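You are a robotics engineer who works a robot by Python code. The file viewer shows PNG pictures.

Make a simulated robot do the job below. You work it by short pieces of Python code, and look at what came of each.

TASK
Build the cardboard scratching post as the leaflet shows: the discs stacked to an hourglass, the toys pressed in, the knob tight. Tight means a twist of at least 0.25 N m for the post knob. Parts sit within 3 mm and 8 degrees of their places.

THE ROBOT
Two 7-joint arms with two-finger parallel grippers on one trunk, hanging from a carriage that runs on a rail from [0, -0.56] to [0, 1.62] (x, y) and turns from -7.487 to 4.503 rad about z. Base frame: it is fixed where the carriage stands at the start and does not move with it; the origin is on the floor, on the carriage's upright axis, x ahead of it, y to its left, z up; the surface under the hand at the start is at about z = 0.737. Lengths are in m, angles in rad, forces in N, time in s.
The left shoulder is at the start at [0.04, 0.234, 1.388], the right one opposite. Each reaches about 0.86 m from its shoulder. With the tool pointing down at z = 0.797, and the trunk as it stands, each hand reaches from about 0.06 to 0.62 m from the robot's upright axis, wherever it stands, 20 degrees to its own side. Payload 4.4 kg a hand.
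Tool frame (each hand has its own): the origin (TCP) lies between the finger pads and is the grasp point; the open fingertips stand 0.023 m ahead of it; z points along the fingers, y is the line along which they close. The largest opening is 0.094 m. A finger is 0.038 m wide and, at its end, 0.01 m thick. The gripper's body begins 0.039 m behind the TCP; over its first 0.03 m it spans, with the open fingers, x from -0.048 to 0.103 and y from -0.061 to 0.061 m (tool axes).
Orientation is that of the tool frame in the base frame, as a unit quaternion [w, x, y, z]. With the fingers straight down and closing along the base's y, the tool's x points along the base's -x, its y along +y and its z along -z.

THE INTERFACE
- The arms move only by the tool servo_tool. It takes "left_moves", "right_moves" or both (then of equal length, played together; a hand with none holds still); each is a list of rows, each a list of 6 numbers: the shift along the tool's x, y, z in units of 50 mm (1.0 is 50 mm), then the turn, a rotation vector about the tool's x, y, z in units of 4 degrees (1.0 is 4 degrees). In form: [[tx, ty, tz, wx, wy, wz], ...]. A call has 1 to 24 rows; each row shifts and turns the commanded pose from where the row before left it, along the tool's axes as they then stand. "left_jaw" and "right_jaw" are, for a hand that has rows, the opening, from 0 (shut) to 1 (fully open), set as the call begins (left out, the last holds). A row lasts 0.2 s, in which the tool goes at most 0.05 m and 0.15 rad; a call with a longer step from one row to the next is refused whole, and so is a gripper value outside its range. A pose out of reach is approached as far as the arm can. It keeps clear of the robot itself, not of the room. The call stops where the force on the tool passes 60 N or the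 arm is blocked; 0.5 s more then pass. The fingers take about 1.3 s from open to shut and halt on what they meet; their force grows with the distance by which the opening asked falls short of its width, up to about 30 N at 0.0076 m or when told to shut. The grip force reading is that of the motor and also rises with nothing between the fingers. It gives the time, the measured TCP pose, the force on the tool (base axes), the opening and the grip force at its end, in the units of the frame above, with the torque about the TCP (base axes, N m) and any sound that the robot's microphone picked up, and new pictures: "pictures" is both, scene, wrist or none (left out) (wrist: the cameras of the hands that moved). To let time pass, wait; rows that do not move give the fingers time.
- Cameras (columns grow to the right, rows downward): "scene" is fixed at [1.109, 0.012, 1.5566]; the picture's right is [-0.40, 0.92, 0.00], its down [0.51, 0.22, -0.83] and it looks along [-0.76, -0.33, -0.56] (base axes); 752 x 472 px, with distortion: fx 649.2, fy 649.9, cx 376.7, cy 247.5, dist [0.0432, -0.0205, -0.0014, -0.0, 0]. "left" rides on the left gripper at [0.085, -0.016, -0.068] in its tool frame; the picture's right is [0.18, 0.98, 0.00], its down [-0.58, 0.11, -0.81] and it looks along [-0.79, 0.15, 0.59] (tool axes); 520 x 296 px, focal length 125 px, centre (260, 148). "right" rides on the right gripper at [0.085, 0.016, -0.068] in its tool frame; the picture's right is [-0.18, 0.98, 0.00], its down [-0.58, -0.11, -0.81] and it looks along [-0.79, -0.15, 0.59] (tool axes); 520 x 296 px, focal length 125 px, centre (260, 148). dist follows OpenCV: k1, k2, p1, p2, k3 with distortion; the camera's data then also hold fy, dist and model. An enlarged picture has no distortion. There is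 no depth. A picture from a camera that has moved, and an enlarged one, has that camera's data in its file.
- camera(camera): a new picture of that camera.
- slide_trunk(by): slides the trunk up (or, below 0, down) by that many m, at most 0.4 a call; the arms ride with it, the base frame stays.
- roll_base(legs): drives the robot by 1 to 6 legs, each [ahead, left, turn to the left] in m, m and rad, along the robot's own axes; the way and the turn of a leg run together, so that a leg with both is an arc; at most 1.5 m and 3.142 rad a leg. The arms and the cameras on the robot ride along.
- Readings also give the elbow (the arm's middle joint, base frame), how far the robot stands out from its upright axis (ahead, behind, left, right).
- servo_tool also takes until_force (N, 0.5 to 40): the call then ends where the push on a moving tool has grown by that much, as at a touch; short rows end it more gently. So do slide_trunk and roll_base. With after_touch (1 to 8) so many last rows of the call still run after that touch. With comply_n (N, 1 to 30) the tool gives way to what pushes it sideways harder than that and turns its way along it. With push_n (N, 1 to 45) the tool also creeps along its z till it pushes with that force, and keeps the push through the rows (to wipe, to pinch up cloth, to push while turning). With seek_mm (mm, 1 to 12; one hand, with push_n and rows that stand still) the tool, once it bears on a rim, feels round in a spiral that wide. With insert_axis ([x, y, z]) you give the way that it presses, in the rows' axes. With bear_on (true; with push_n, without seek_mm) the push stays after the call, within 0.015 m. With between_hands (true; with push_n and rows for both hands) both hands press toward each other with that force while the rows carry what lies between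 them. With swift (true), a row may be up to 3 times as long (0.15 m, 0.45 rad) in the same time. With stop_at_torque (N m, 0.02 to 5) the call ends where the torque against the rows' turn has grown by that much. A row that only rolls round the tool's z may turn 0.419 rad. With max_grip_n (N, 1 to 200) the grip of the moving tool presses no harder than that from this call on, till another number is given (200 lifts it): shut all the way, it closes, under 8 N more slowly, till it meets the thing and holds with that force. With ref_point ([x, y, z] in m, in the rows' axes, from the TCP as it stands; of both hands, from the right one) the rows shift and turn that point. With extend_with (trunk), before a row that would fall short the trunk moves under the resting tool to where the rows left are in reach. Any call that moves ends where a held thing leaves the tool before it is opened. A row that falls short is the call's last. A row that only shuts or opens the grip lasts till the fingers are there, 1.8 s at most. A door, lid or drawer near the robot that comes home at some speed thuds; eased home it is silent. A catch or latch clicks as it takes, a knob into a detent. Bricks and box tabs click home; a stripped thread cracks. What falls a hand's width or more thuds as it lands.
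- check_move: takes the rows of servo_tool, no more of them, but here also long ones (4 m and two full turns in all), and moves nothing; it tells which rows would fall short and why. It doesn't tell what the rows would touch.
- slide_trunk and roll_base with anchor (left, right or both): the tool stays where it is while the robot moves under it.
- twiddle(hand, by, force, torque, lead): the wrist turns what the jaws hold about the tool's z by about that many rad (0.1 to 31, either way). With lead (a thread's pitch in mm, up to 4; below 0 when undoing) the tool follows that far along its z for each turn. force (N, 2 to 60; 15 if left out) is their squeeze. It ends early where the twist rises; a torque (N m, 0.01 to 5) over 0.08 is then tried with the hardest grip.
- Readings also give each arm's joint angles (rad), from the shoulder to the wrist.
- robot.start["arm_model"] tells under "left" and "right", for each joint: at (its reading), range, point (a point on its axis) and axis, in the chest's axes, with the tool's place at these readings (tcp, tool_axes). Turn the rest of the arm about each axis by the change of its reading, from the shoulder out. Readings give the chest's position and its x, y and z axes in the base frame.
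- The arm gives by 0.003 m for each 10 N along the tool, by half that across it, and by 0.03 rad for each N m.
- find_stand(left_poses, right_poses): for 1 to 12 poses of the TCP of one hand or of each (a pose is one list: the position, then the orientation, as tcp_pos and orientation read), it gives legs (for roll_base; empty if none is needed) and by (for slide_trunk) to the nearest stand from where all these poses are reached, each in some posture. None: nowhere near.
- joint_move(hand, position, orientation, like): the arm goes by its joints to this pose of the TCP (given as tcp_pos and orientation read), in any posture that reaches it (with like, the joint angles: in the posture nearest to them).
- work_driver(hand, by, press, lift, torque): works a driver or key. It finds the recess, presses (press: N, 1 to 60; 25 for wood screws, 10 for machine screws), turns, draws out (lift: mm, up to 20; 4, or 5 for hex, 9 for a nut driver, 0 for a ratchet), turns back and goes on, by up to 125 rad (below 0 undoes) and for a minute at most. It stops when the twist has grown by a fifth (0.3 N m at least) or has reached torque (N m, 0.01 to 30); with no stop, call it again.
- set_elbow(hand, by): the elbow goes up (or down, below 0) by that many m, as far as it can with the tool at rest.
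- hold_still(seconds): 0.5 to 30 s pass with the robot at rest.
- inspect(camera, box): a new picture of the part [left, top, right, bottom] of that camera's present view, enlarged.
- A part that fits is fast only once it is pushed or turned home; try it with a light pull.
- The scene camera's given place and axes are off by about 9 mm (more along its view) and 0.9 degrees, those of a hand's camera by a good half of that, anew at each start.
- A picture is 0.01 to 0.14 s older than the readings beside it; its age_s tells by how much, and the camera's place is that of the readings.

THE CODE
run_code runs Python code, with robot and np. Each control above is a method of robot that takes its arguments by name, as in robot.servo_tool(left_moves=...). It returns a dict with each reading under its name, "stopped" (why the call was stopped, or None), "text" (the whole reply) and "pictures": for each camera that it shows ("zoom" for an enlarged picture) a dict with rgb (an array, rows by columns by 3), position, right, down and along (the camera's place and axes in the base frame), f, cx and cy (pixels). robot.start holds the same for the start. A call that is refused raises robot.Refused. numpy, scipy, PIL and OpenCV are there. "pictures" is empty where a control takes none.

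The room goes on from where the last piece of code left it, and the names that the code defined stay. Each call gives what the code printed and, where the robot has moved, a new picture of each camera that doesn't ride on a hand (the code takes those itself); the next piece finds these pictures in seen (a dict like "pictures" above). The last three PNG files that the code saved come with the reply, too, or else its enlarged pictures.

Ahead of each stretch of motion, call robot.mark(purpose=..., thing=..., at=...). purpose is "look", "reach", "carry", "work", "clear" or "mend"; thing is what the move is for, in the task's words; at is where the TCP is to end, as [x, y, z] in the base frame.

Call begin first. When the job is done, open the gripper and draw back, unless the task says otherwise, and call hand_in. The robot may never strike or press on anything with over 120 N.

Request:
begin()

```text
The code runs in /workdir/runs/start0.
clock: 0.0
left_tcp_pos: [0.4454, -0.0506, 1.0096]
left_orientation: [0.0, -0.001, 1.0, 0.0]
left_wrist_force: [0.9, -0.1, 1.7]
left_moment: [-0.01, -0.02, -0.02]
left_gripper_width: 0.0942
left_gripper_force: 0.1
left_joint angles: [0.635, 0.028, -0.981, 1.567, 0.56, -1.885, 1.063]
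left_elbow: [0.2764, 0.2202, 1.0962]
right_tcp_pos: [0.3141, -0.4259, 0.9809]
right_orientation: [0.001, -0.001, 1.0, 0.0]
right_wrist_force: [0.9, 0.2, 1.0]
right_moment: [0.03, -0.02, 0.02]
right_gripper_width: 0.094
right_gripper_force: 0.0
right_joint angles: [-0.016, 1.309, -0.585, 2.068, 1.021, -1.206, 0.677]
right_elbow: [0.0631, -0.5931, 1.276]
trunk travel left (down, up): [-0.525, 0.245]
robot x, y, heading: [0.0036, -0.0017, -0.001]
stands out: [0.498, 0.094, 0.306, 0.67]
chest position: [0.0004, -0.0002, 1.387]
chest axes: [[1.0, 0.0, 0.0], [0.0, 1.0, 0.0], [0.0, 0.0, 1.0]]
at 0 s; pictures: scene
```

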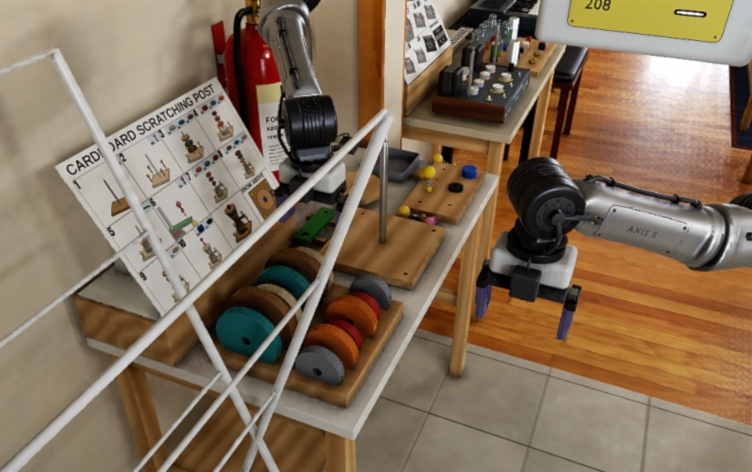

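```python
import json
from PIL import Image
print(robot.start.keys())
print(robot.start["arm_model"])
def save(p,name):
    Image.fromarray(np.asarray(p['rgb']).astype(np.uint8)).save(name)
r=robot.inspect(camera="scene",box=[50,70,290,320]); print(r['text']); 
z=r['pictures']['zoom']; print({k:v for k,v in z.items() if k!='rgb'}, z['rgb'].shape); save(z,'a.png')
r=robot.inspect(camera="scene",box=[200,220,420,410]); save(r['pictures']['zoom'],'b.png')
r=robot.inspect(camera="scene",box=[280,120,500,300]); save(r['pictures']['zoom'],'c.png')
```

```text
dict_keys(['stopped', 'text', 'clock', 'left_tcp_pos', 'left_orientation', 'left_wrist_force', 'left_moment', 'left_gripper_width', 'left_gripper_force', 'left_joint angles', 'left_elbow', 'right_tcp_pos', 'right_orientation', 'right_wrist_force', 'right_moment', 'right_gripper_width', 'right_gripper_force', 'right_joint angles', 'right_elbow', 'trunk travel left (down, up)', 'robot x, y, heading', 'stands out', 'chest position', 'chest axes', 'pictures', 'arm_model'])
{'left': {'at': [0.63565, 0.02775, -0.98122, 1.56765, 0.56077, -1.88513, 1.06238], 'range': [[-1.15192, 2.96706], [-0.40143, 2.56563], [-2.56563, 2.56563], [0.03491, 2.51327], [-2.86234, 2.86234], [-2.00713, 2.00713], [-3.00197, 3.00197]], 'point': [[0.04, 0.1614, 0.0], [0.04, 0.2344, 0.0], [0.1067, 0.2375, -0.0904], [0.2767, 0.2187, -0.2915], [0.3434, 0.1332, -0.2845], [0.4459, -0.0507, -0.2161], [0.4459, -0.0507, -0.2711]], 'axis': [[0.0, -1.0, 0.0], [0.8047, 0.0, 0.5937], [-0.5935, -0.0277, 0.8044], [-0.6597, -0.5559, -0.5058], [-0.463, 0.8307, -0.3091], [-0.8735, -0.4868, 0.0], [0.0001, -0.0001, 1.0]], 'slides': [False, False, False, False, False, False, False], 'tcp': [0.4459, -0.0507, -0.3781], 'tool_axes': [[-1.0, 0.0, 0.0001], [0.0, 1.0, 0.0001], [-0.0001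, 0.0001, -1.0]]}, 'right': {'at': [-0.01484, 1.3097, -0.58556, 2.06839, 1.02137, -1.20655, 0.67736], 'range': [[-1.15192, 2.96706], [-0.40143, 2.56563], [-2.56563, 2.56563], [0.03491, 2.51327], [-2.86234, 2.86234], [-2.00713, 2.00713], [-3.00197, 3.00197]], 'point': [[0.04, -0.1614, 0.0], [0.04, -0.2343, 0.0], [0.0396, -0.3429, -0.029], [0.0644, -0.5917, -0.1137], [0.1523, -0.555, -0.1661], [0.3133, -0.4252, -0.2451], [0.3133, -0.4253, -0.3001]], 'axis': [[0.0, -1.0, 0.0], [-0.9999, 0.0, 0.0148], [-0.0038, -0.9661, -0.2581], [0.5646, -0.2151, 0.7969], [0.7271, 0.5865, -0.3568], [0.6279, -0.7783, 0.0004], [-0.0002, -0.0006, -1.0]], 'slides': [False, False, False, False, False, False, False], 'tcp': [0.3132, -0.4253, -0.4071], 'tool_axes': [[-1.0, -0.0016, 0.0002], [-0.0016, 1.0, -0.0006], [-0.0002, -0.0006, -1.0]]}}
1.90 times; it has an f, cx and cy of its own
{'position': array([1.109 , 0.012 , 1.5566]), 'right': array([-0.3976,  0.9176,  0.    ]), 'down': array([ 0.5149,  0.2231, -0.8277]), 'along': array([-0.7594, -0.3291, -0.5612]), 'f': 1230.4, 'cx': 742.6, 'cy': 334.3, 'age_s': 0.097} (472, 752, 3)
at 0 s; pictures: a.png, b.png, c.png
```

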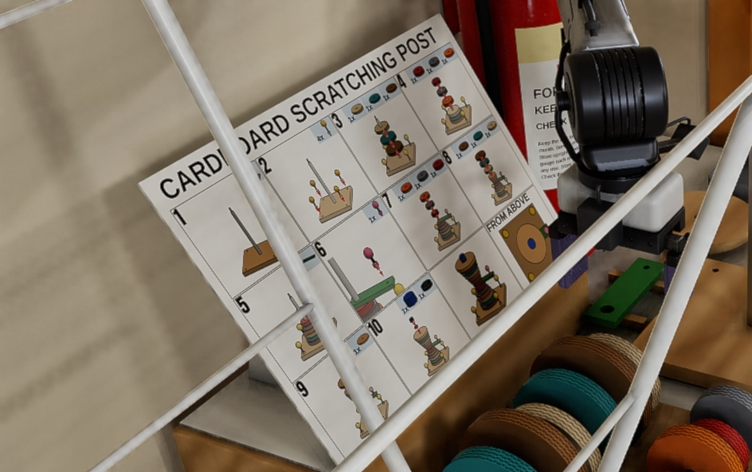

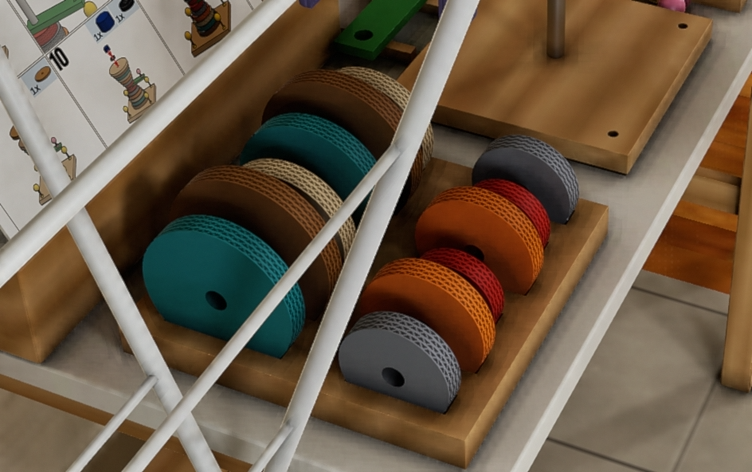

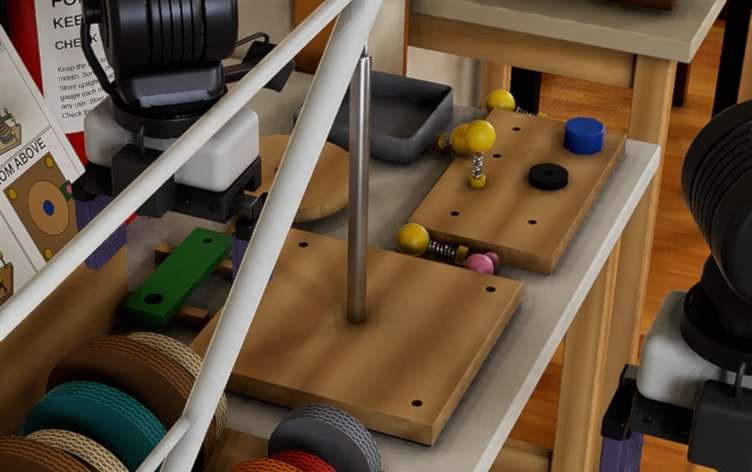

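```python
def zoom(box,name,cam="scene",up=1):
    r=robot.inspect(camera=cam,box=box); z=r['pictures']['zoom']
    im=Image.fromarray(np.asarray(z['rgb']).astype(np.uint8))
    if up!=1: im=im.resize((int(im.width*up),int(im.height*up)),Image.LANCZOS)
    im.save(name); return z
z1=zoom([100,120,225,199],'a.png',up=1.6)
z2=zoom([160,90,285,169],'b.png',up=1.6)
z3=zoom([160,145,285,224],'c.png',up=1.6)
```

```text
at 0 s; pictures: a.png, b.png, c.png
```

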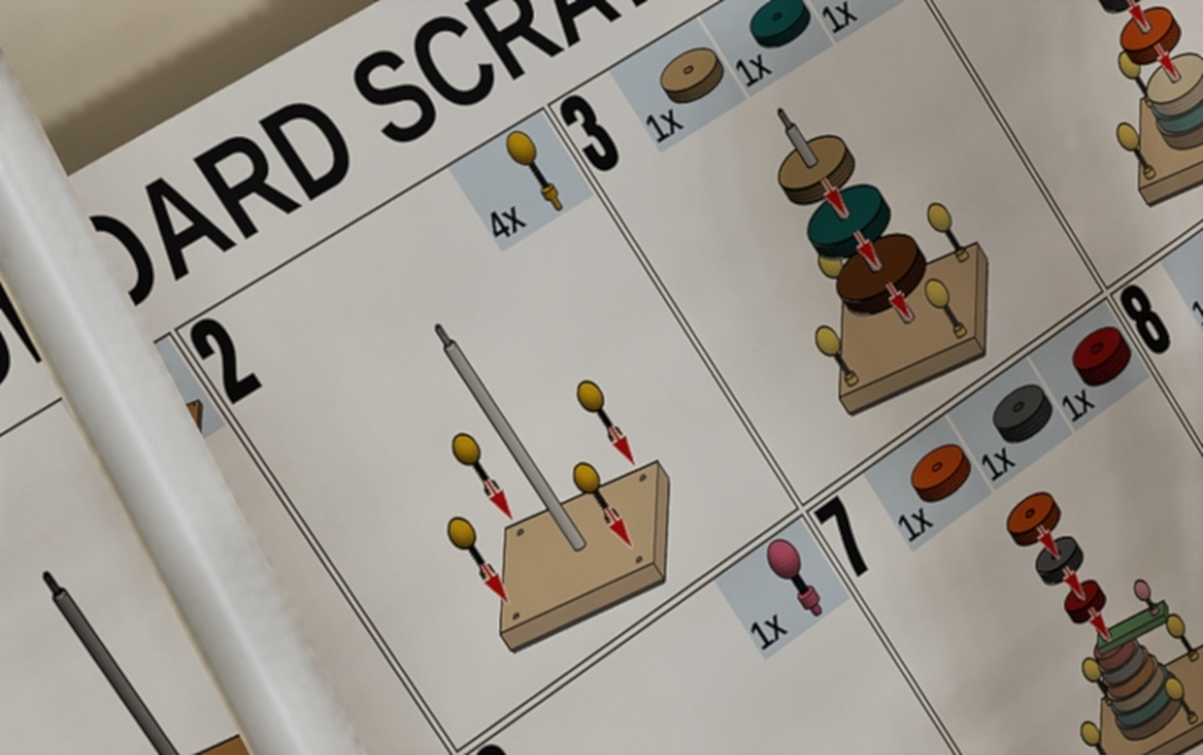

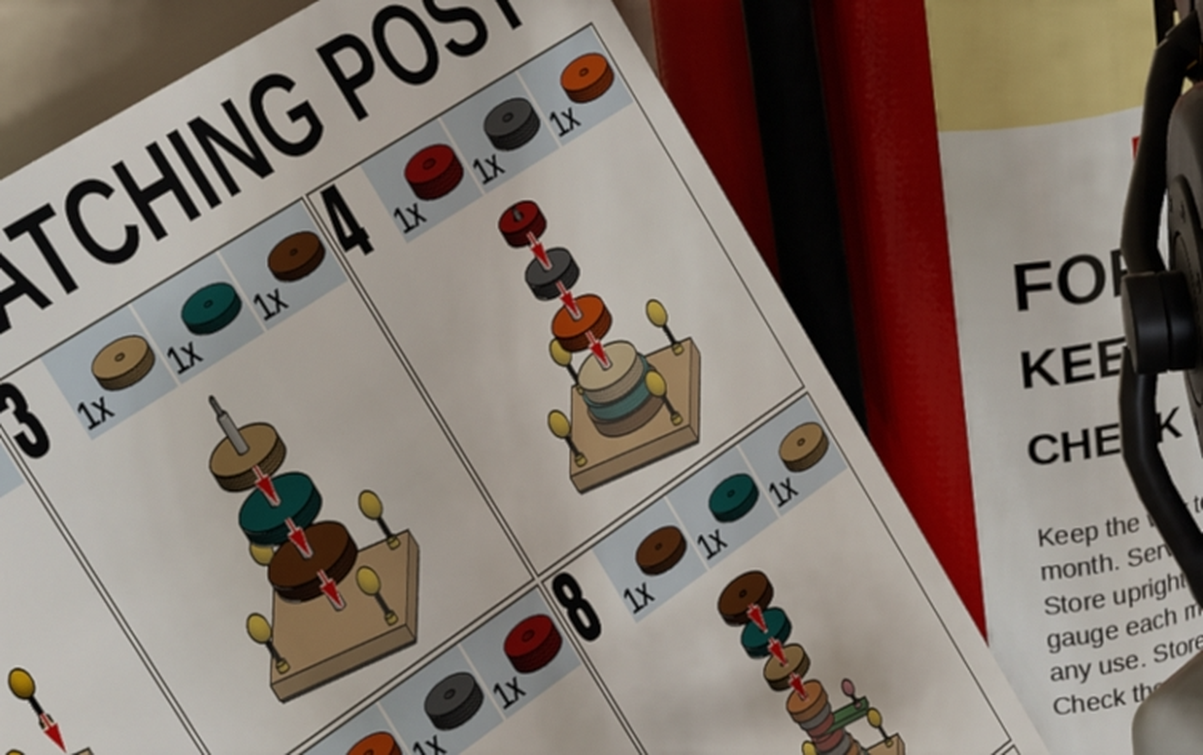

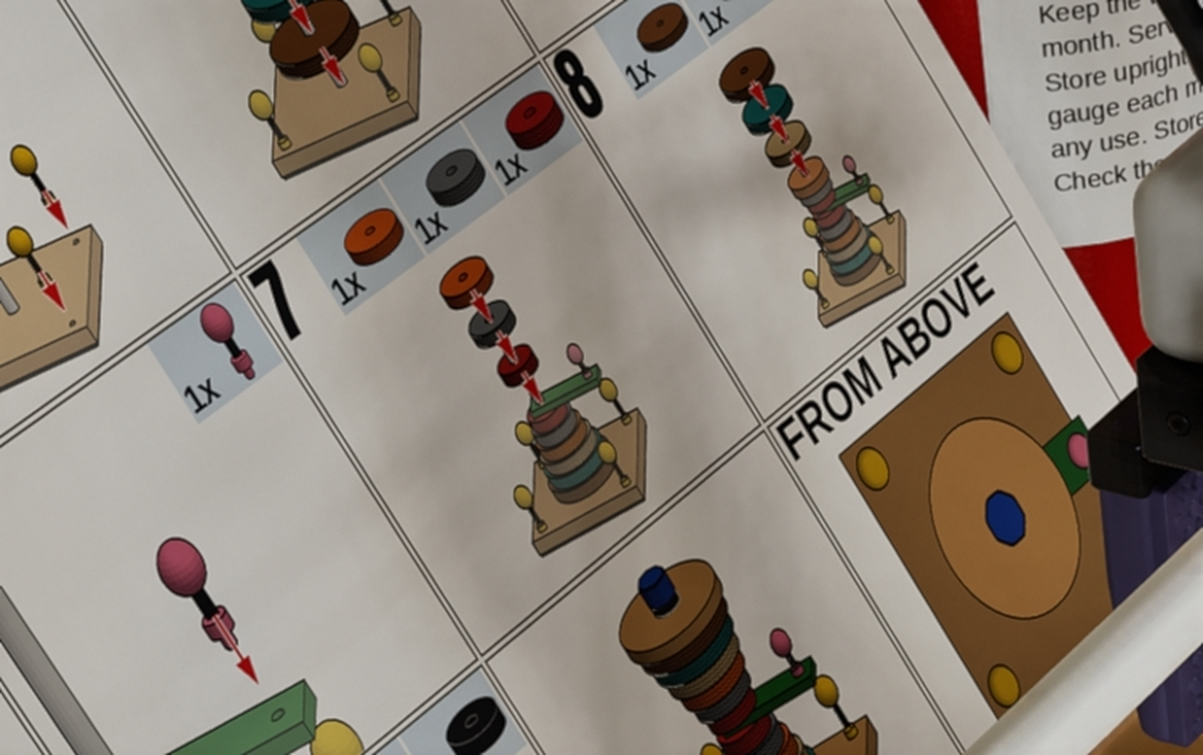

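```python
z1=zoom([100,185,225,264],'a.png',up=1.6)
z2=zoom([165,180,290,259],'b.png',up=1.6)
z3=zoom([120,230,245,309],'c.png',up=1.6)
```

```text
at 0 s; pictures: a.png, b.png, c.png
```

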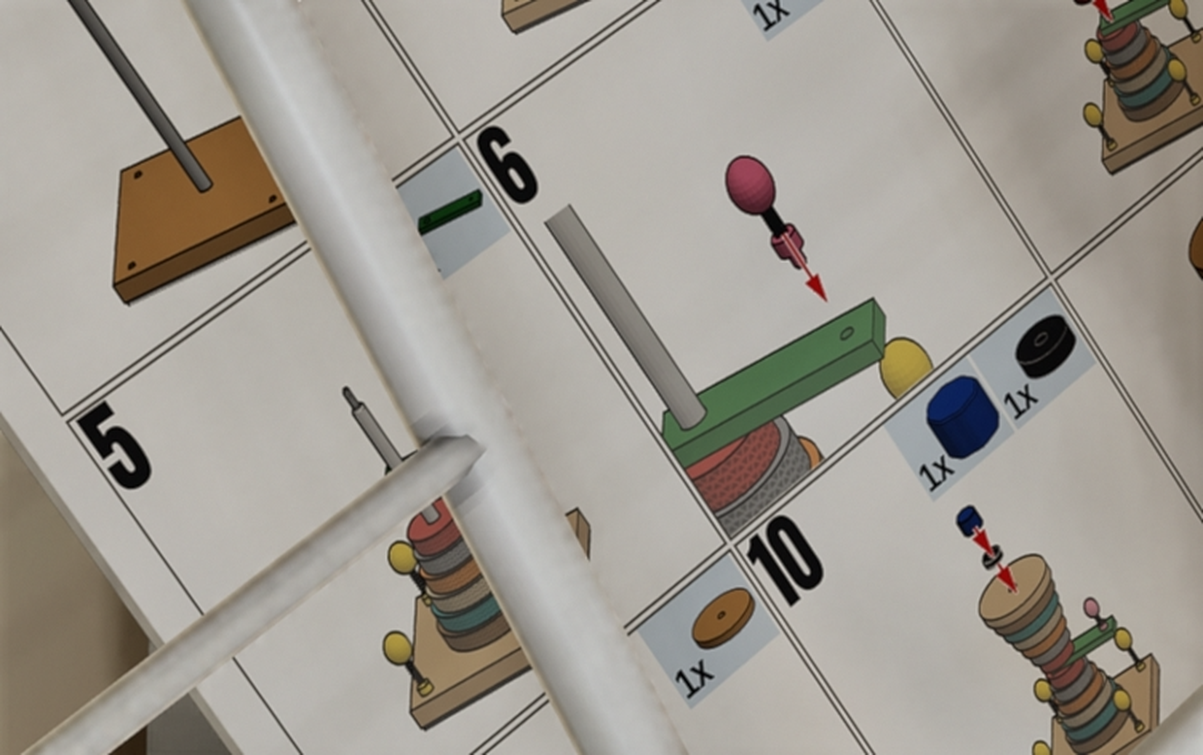

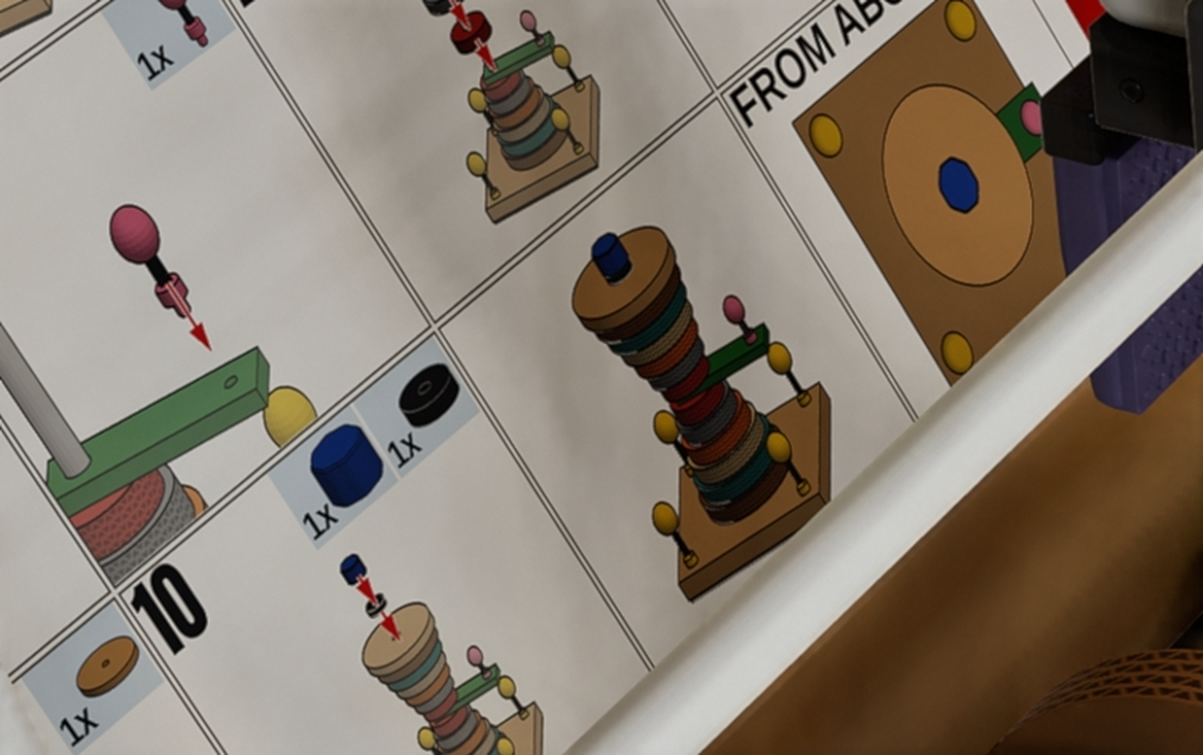

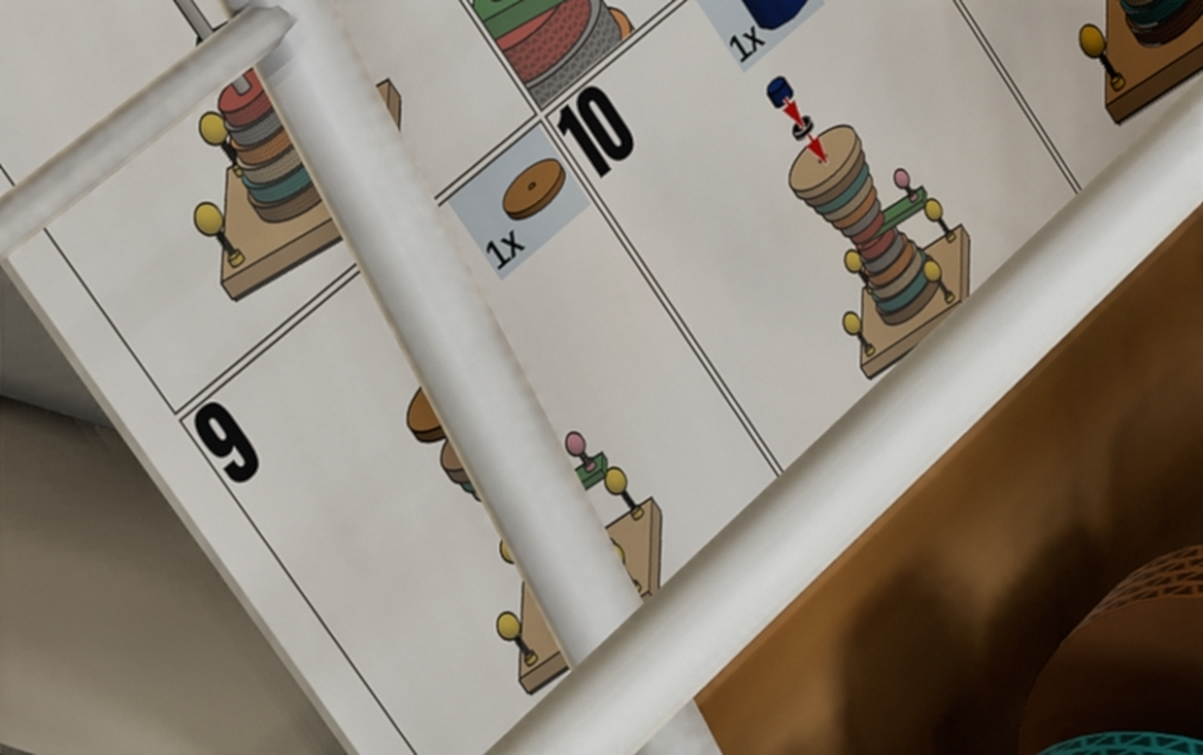

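```python
def cam(c,name,up=2):
    r=robot.camera(camera=c); z=r['pictures'][c]
    im=Image.fromarray(np.asarray(z['rgb']).astype(np.uint8))
    if up!=1: im=im.resize((int(im.width*up),int(im.height*up)),Image.LANCZOS)
    im.save(name); return z
L0=cam('left','a.png'); R0=cam('right','b.png'); S0=cam('scene','c.png')
for z in (L0,R0,S0): print({k:v for k,v in z.items() if k!='rgb'})
```

```text
{'position': array([ 0.3602, -0.0673,  1.0783]), 'right': array([-1.835e-01,  9.830e-01,  4.000e-04]), 'down': array([0.582 , 0.1083, 0.806 ]), 'along': array([ 0.7922,  0.1481, -0.592 ]), 'f': 124.6, 'cx': 260.0, 'cy': 148.0, 'age_s': 0.022}
{'position': array([ 0.2281, -0.4084,  1.049 ]), 'right': array([ 1.839e-01,  9.830e-01, -1.000e-04]), 'down': array([ 0.5815, -0.1088,  0.8063]), 'along': array([ 0.7925, -0.1483, -0.5916]), 'f': 124.6, 'cx': 260.0, 'cy': 148.0, 'age_s': 0.037}
{'position': array([1.109 , 0.012 , 1.5566]), 'right': array([-0.3976,  0.9176,  0.    ]), 'down': array([ 0.5149,  0.2231, -0.8277]), 'along': array([-0.7594, -0.3291, -0.5612]), 'f': 649.2, 'cx': 376.7, 'cy': 247.5, 'fy': 649.9, 'dist': array([ 0.0432, -0.0205, -0.0014, -0.    ,  0.    ]), 'model': 'radial', 'age_s': 0.097}
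at 0 s; pictures: a.png, b.png, c.png
```

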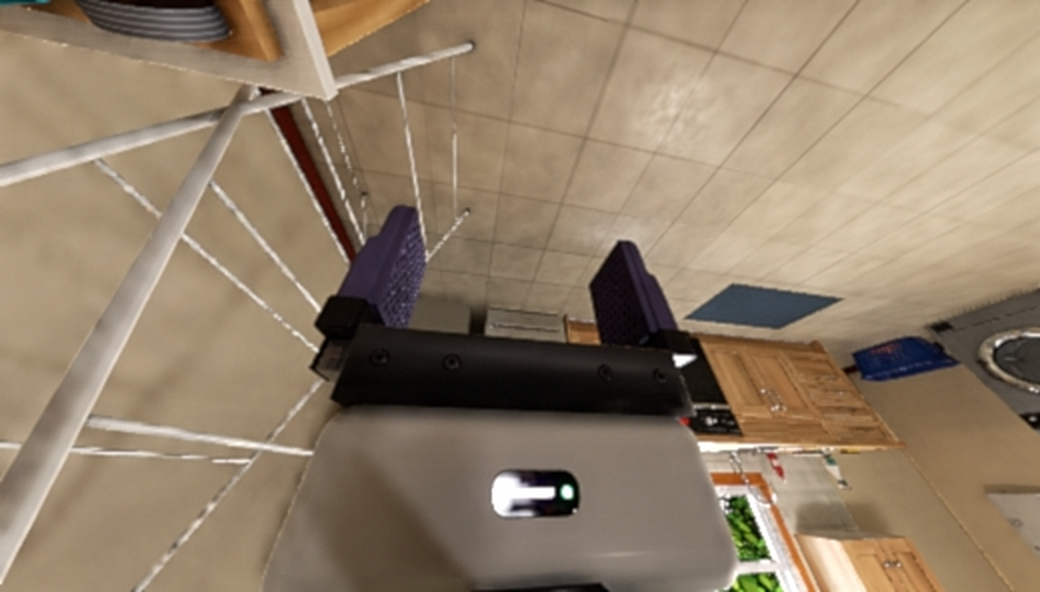

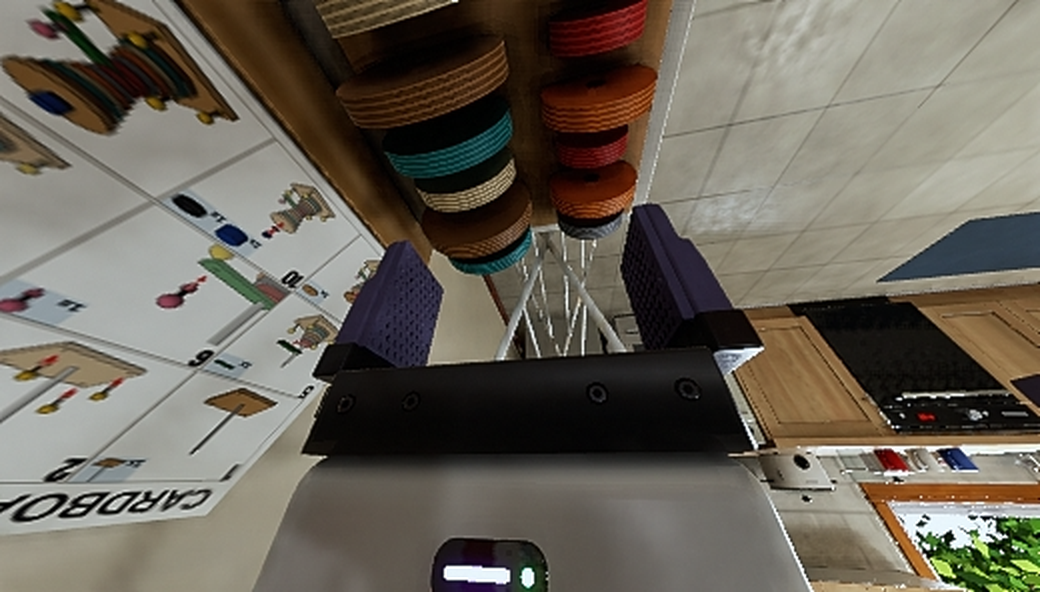

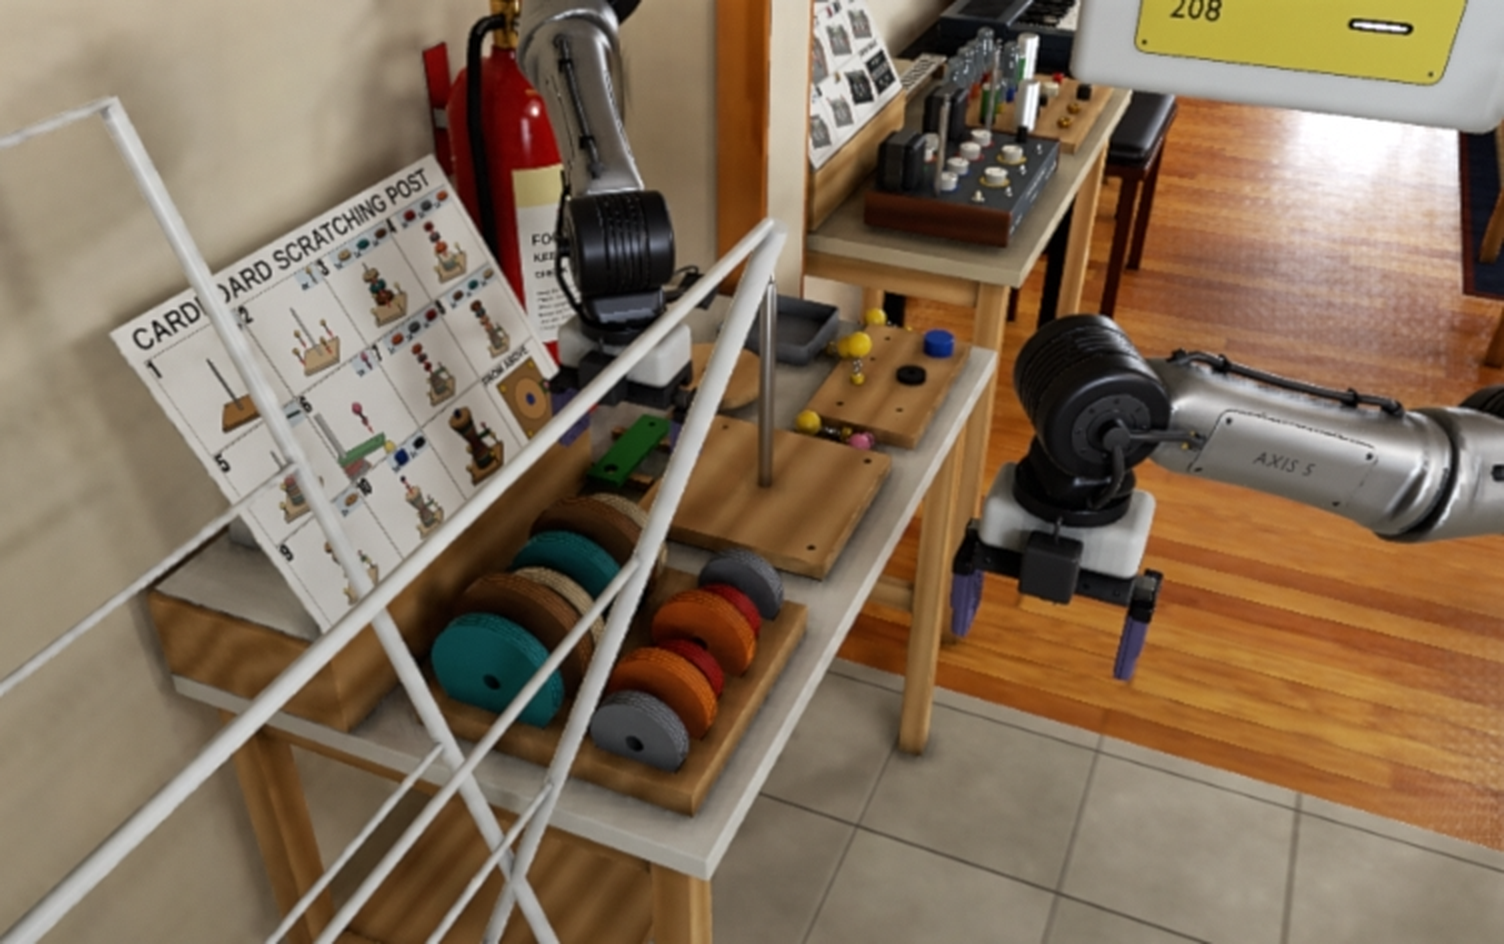

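```python
import cv2
from scipy.spatial.transform import Rotation as Rot
def ray(p,u,v):
    if 'dist' in p and p.get('dist') is not None:
        K=np.array([[p['f'],0,p['cx']],[0,p.get('fy',p['f']),p['cy']],[0,0,1.]])
        xy=cv2.undistortPoints(np.array([[[u,v]]],float),K,np.array(p['dist'],float))[0,0]
    else: xy=np.array([(u-p['cx'])/p['f'],(v-p['cy'])/p['f']])
    d=xy[0]*np.array(p['right'])+xy[1]*np.array(p['down'])+np.array(p['along'])
    return np.array(p['position'],float),d/np.linalg.norm(d)
def hit(p,u,v,z,ax=2):
    o,d=ray(p,u,v); return o+d*(z-o[ax])/d[ax]
def proj(p,X):
    X=np.atleast_2d(X)-np.array(p['position'])
    c=np.stack([X@p['right'],X@p['down'],X@p['along']],1)
    x=c[:,0]/c[:,2]; y=c[:,1]/c[:,2]
    if 'dist' in p and p.get('dist') is not None:
        k1,k2,p1,p2,k3=p['dist']; r2=x*x+y*y; s=1+k1*r2+k2*r2**2+k3*r2**3
        x,y=x*s+2*p1*x*y+p2*(r2+2*x*x), y*s+p1*(r2+2*y*y)+2*p2*x*y
    return np.stack([p['f']*x+p['cx'],p.get('fy',p['f'])*y+p['cy']],1)
def tri(obs):
    A=np.zeros((3,3));b=np.zeros(3)
    for p,u,v in obs:
        o,d=ray(p,u,v); M=np.eye(3)-np.outer(d,d); A+=M; b+=M@o
    X=np.linalg.solve(A,b)
    res=[np.linalg.norm(np.cross(X-ray(p,u,v)[0],ray(p,u,v)[1])) for p,u,v in obs]
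    return X,np.round(res,4)
np.set_printoptions(precision=4,suppress=True)
ZA=zoom([385,135,510,214],'a.png',up=1.6)
ZB=zoom([375,170,500,249],'b.png',up=1.6)
ZC=zoom([280,175,405,254],'c.png',up=1.6)
for n,(u,v) in dict(tab_corner_near=(708/2,866/2),tab_corner_far=(997/2,351/2),base_c1=(893/2,457/2),base_c2=(822/2,565/2),post=(766/2,483/2),rack1=(693/2,795/2),rack2=(808/2,603/2),knob=(938/2,350/2),green=(630/2,450/2)).items():
    print(n,hit(S0,u,v,0.737),hit(S0,u,v,0.757))
```

```text
tab_corner_near [ 0.4931 -0.294   0.737 ] [ 0.5081 -0.2866  0.757 ]
tab_corner_far [-0.445  -0.3055  0.737 ] [-0.4071 -0.2978  0.757 ]
base_c1 [-0.1381 -0.3497  0.737 ] [-0.1077 -0.3409  0.757 ]
base_c2 [ 0.0907 -0.3514  0.737 ] [ 0.1155 -0.3426  0.757 ]
post [-0.0281 -0.4651  0.737 ] [-0.0004 -0.4535  0.757 ]
rack1 [ 0.4308 -0.3371  0.737 ] [ 0.4473 -0.3286  0.757 ]
rack2 [ 0.1549 -0.3418  0.737 ] [ 0.1782 -0.3332  0.757 ]
knob [-0.4167 -0.3789  0.737 ] [-0.3795 -0.3693  0.757 ]
green [-0.029  -0.6405  0.737 ] [-0.0012 -0.6246  0.757 ]
at 0 s; pictures: a.png, b.png, c.png
```

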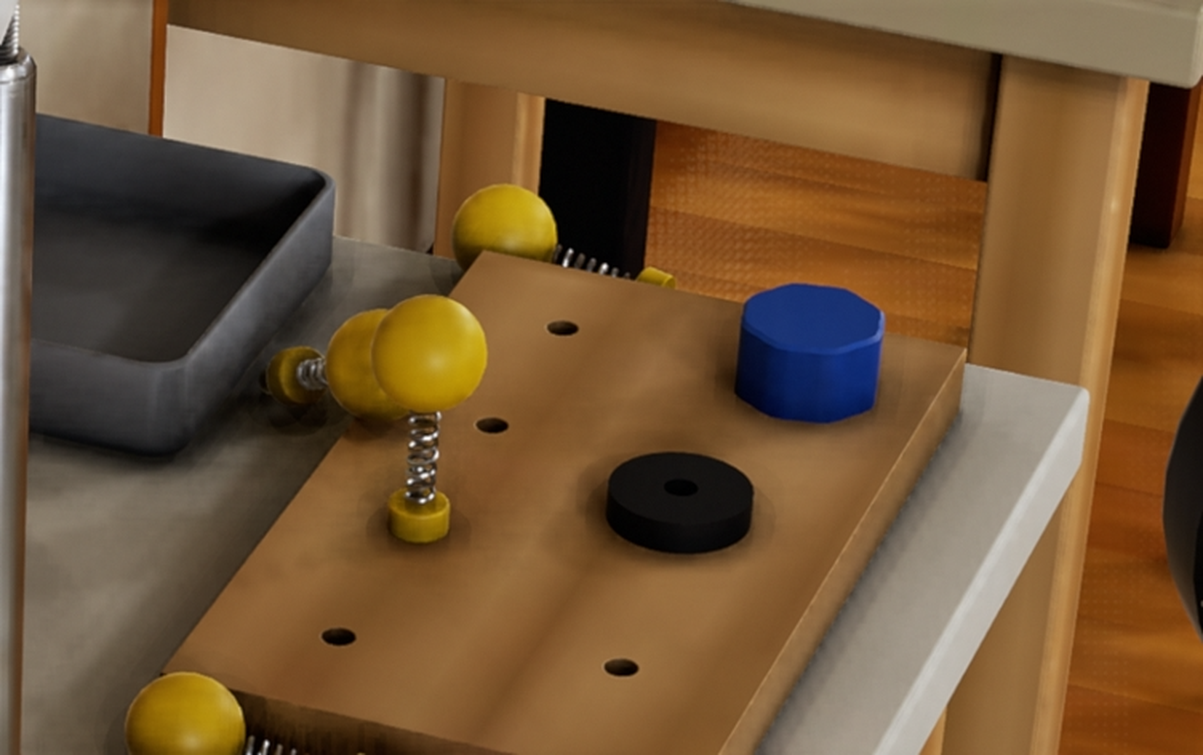

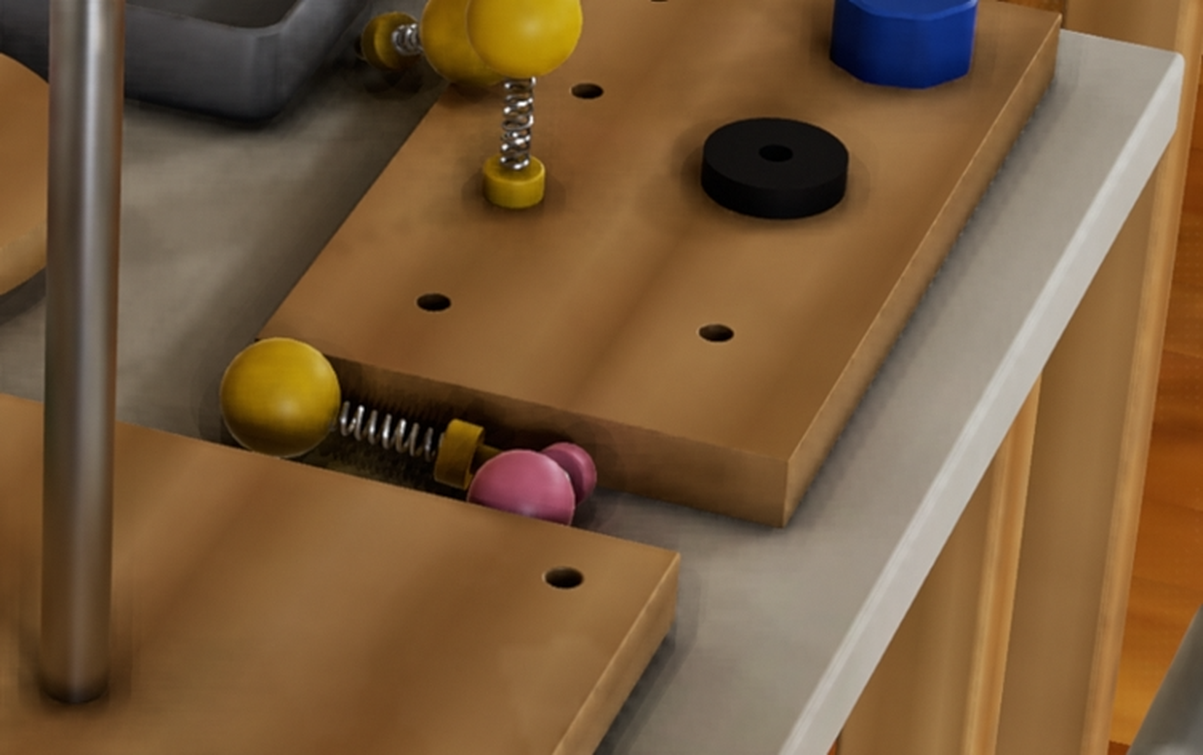

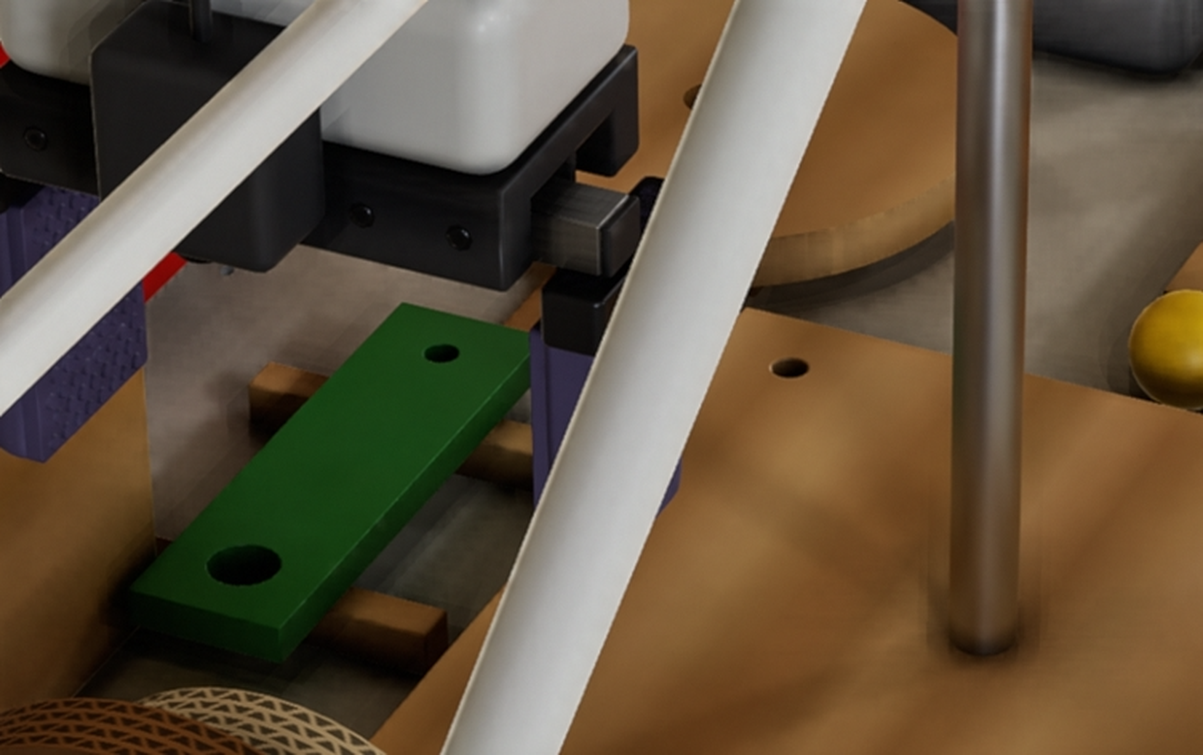

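```python
import time
t=time.time(); z=zoom([0,0,260,148],'a.png',cam='left',up=2); print(time.time()-t, z['rgb'].shape, z['f'],z['cx'],z['cy'])
t=time.time(); z2=zoom([160,0,340,148],'b.png',cam='right',up=2); print(time.time()-t, z2['rgb'].shape, z2['f'])
z3=zoom([320,95,445,174],'c.png',up=1.6)
print('feet',hit(L0,235,23,0),hit(L0,233,106,0))
for zz in (1.0,1.05,1.08,1.1,1.3): print(zz,proj(S0,[0,-0.453,zz]), hit(S0,388,115,zz))
```

```text
1.3441941738128662 (296, 520, 3) 249.3 520.0 296.0
1.2350471019744873 (296, 520, 3) 249.3
feet [ 0.5489 -0.1888  0.    ] [ 1.1539 -0.1939  0.    ]
1.0 [[383.7886 140.9067]] [-0.1249 -0.4959  1.    ]
1.05 [[383.9487 117.4194]] [-0.0141 -0.4503  1.05  ]
1.08 [[384.0487 102.8023]] [ 0.0524 -0.4229  1.08  ]
1.1 [[384.117   92.8277]] [ 0.0968 -0.4047  1.1   ]
1.3 [[384.8857 -18.4604]] [ 0.5401 -0.2222  1.3   ]
at 0 s; pictures: a.png, b.png, c.png
```

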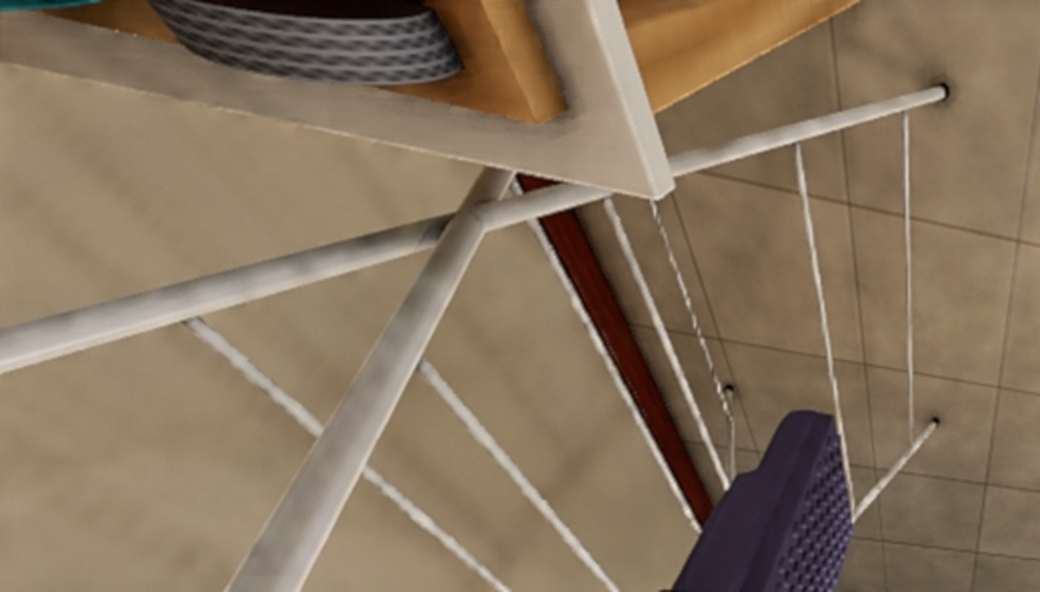

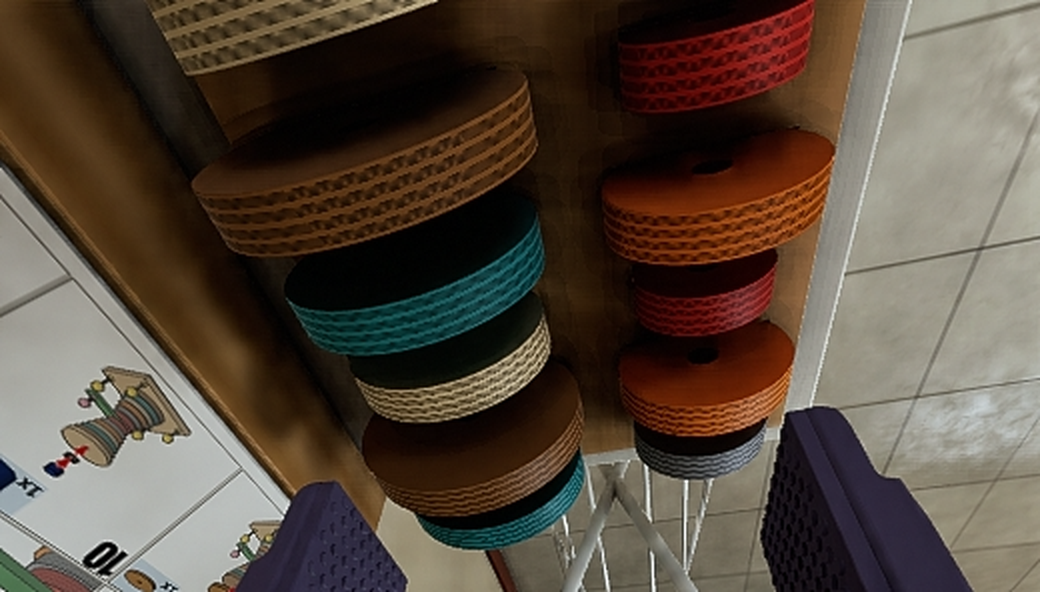

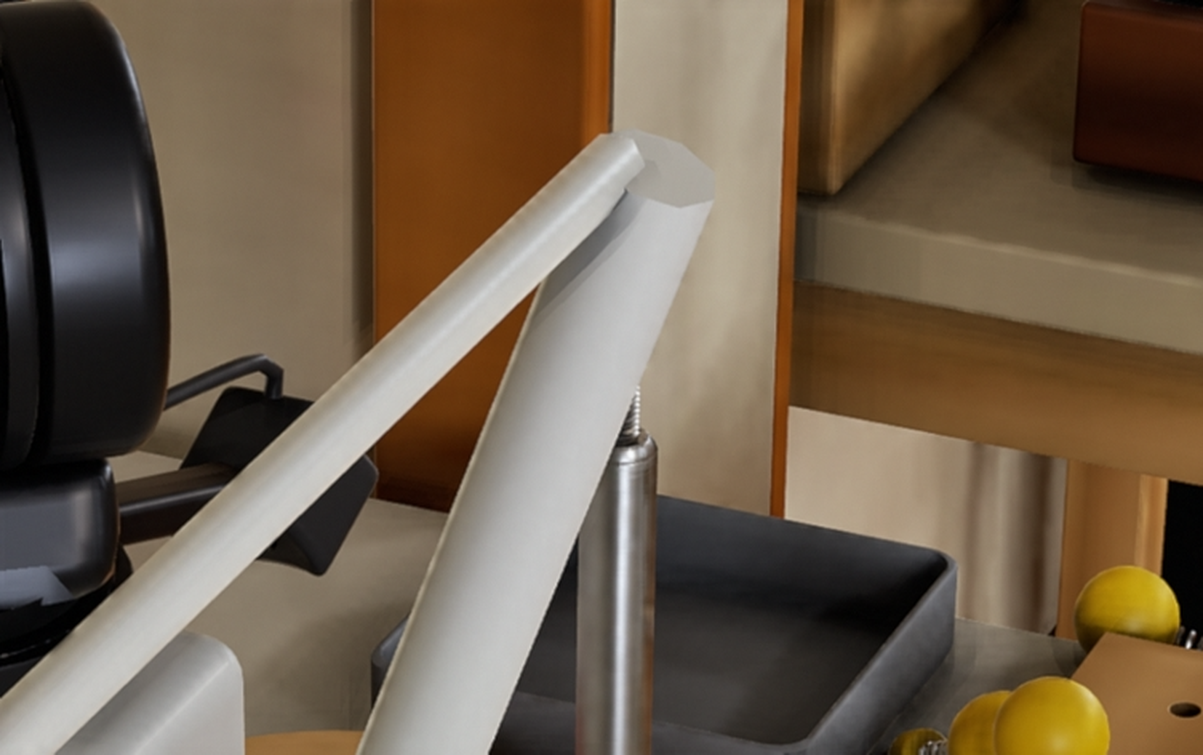

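```python
ZL=zoom([465,225,595,350],'a.png',up=1.6)
ZL2=zoom([465,150,680,350],'b.png',up=1.6)
ZR=zoom([255,80,385,235],'c.png',up=1.6)
print({k:v for k,v in ZL.items() if k!='rgb'})
def pose(r,h):
    q=r[h+'_orientation']; return np.array(r[h+'_tcp_pos'],float),Rot.from_quat([q[1],q[2],q[3],q[0]]).as_matrix()
pL,RL=pose(robot.start,'left'); pR,RR=pose(robot.start,'right')
for sy in(-1,1):
  for sx in (-1,1):
    for t in (0.047,0.057):
      print(sx,sy,t,proj(ZL,pL+RL@[sx*0.019,sy*t,0.023])*1.6)
```

```text
{'position': array([1.109 , 0.012 , 1.5566]), 'right': array([-0.3976,  0.9176,  0.    ]), 'down': array([ 0.5149,  0.2231, -0.8277]), 'along': array([-0.7594, -0.3291, -0.5612]), 'f': 2455.2, 'cx': -201.8, 'cy': 84.7, 'age_s': 0.097}
-1 -1 0.047 [[400.7297 672.1789]]
-1 -1 0.057 [[355.4253 659.8281]]
1 -1 0.047 [[444.3994 566.4569]]
1 -1 0.057 [[400.4231 554.9072]]
-1 1 0.047 [[844.4025 793.1324]]
-1 1 0.057 [[893.5837 806.5401]]
1 1 0.047 [[874.4741 679.4091]]
1 1 0.057 [[922.0819 691.9125]]
at 0 s; pictures: a.png, b.png, c.png
```

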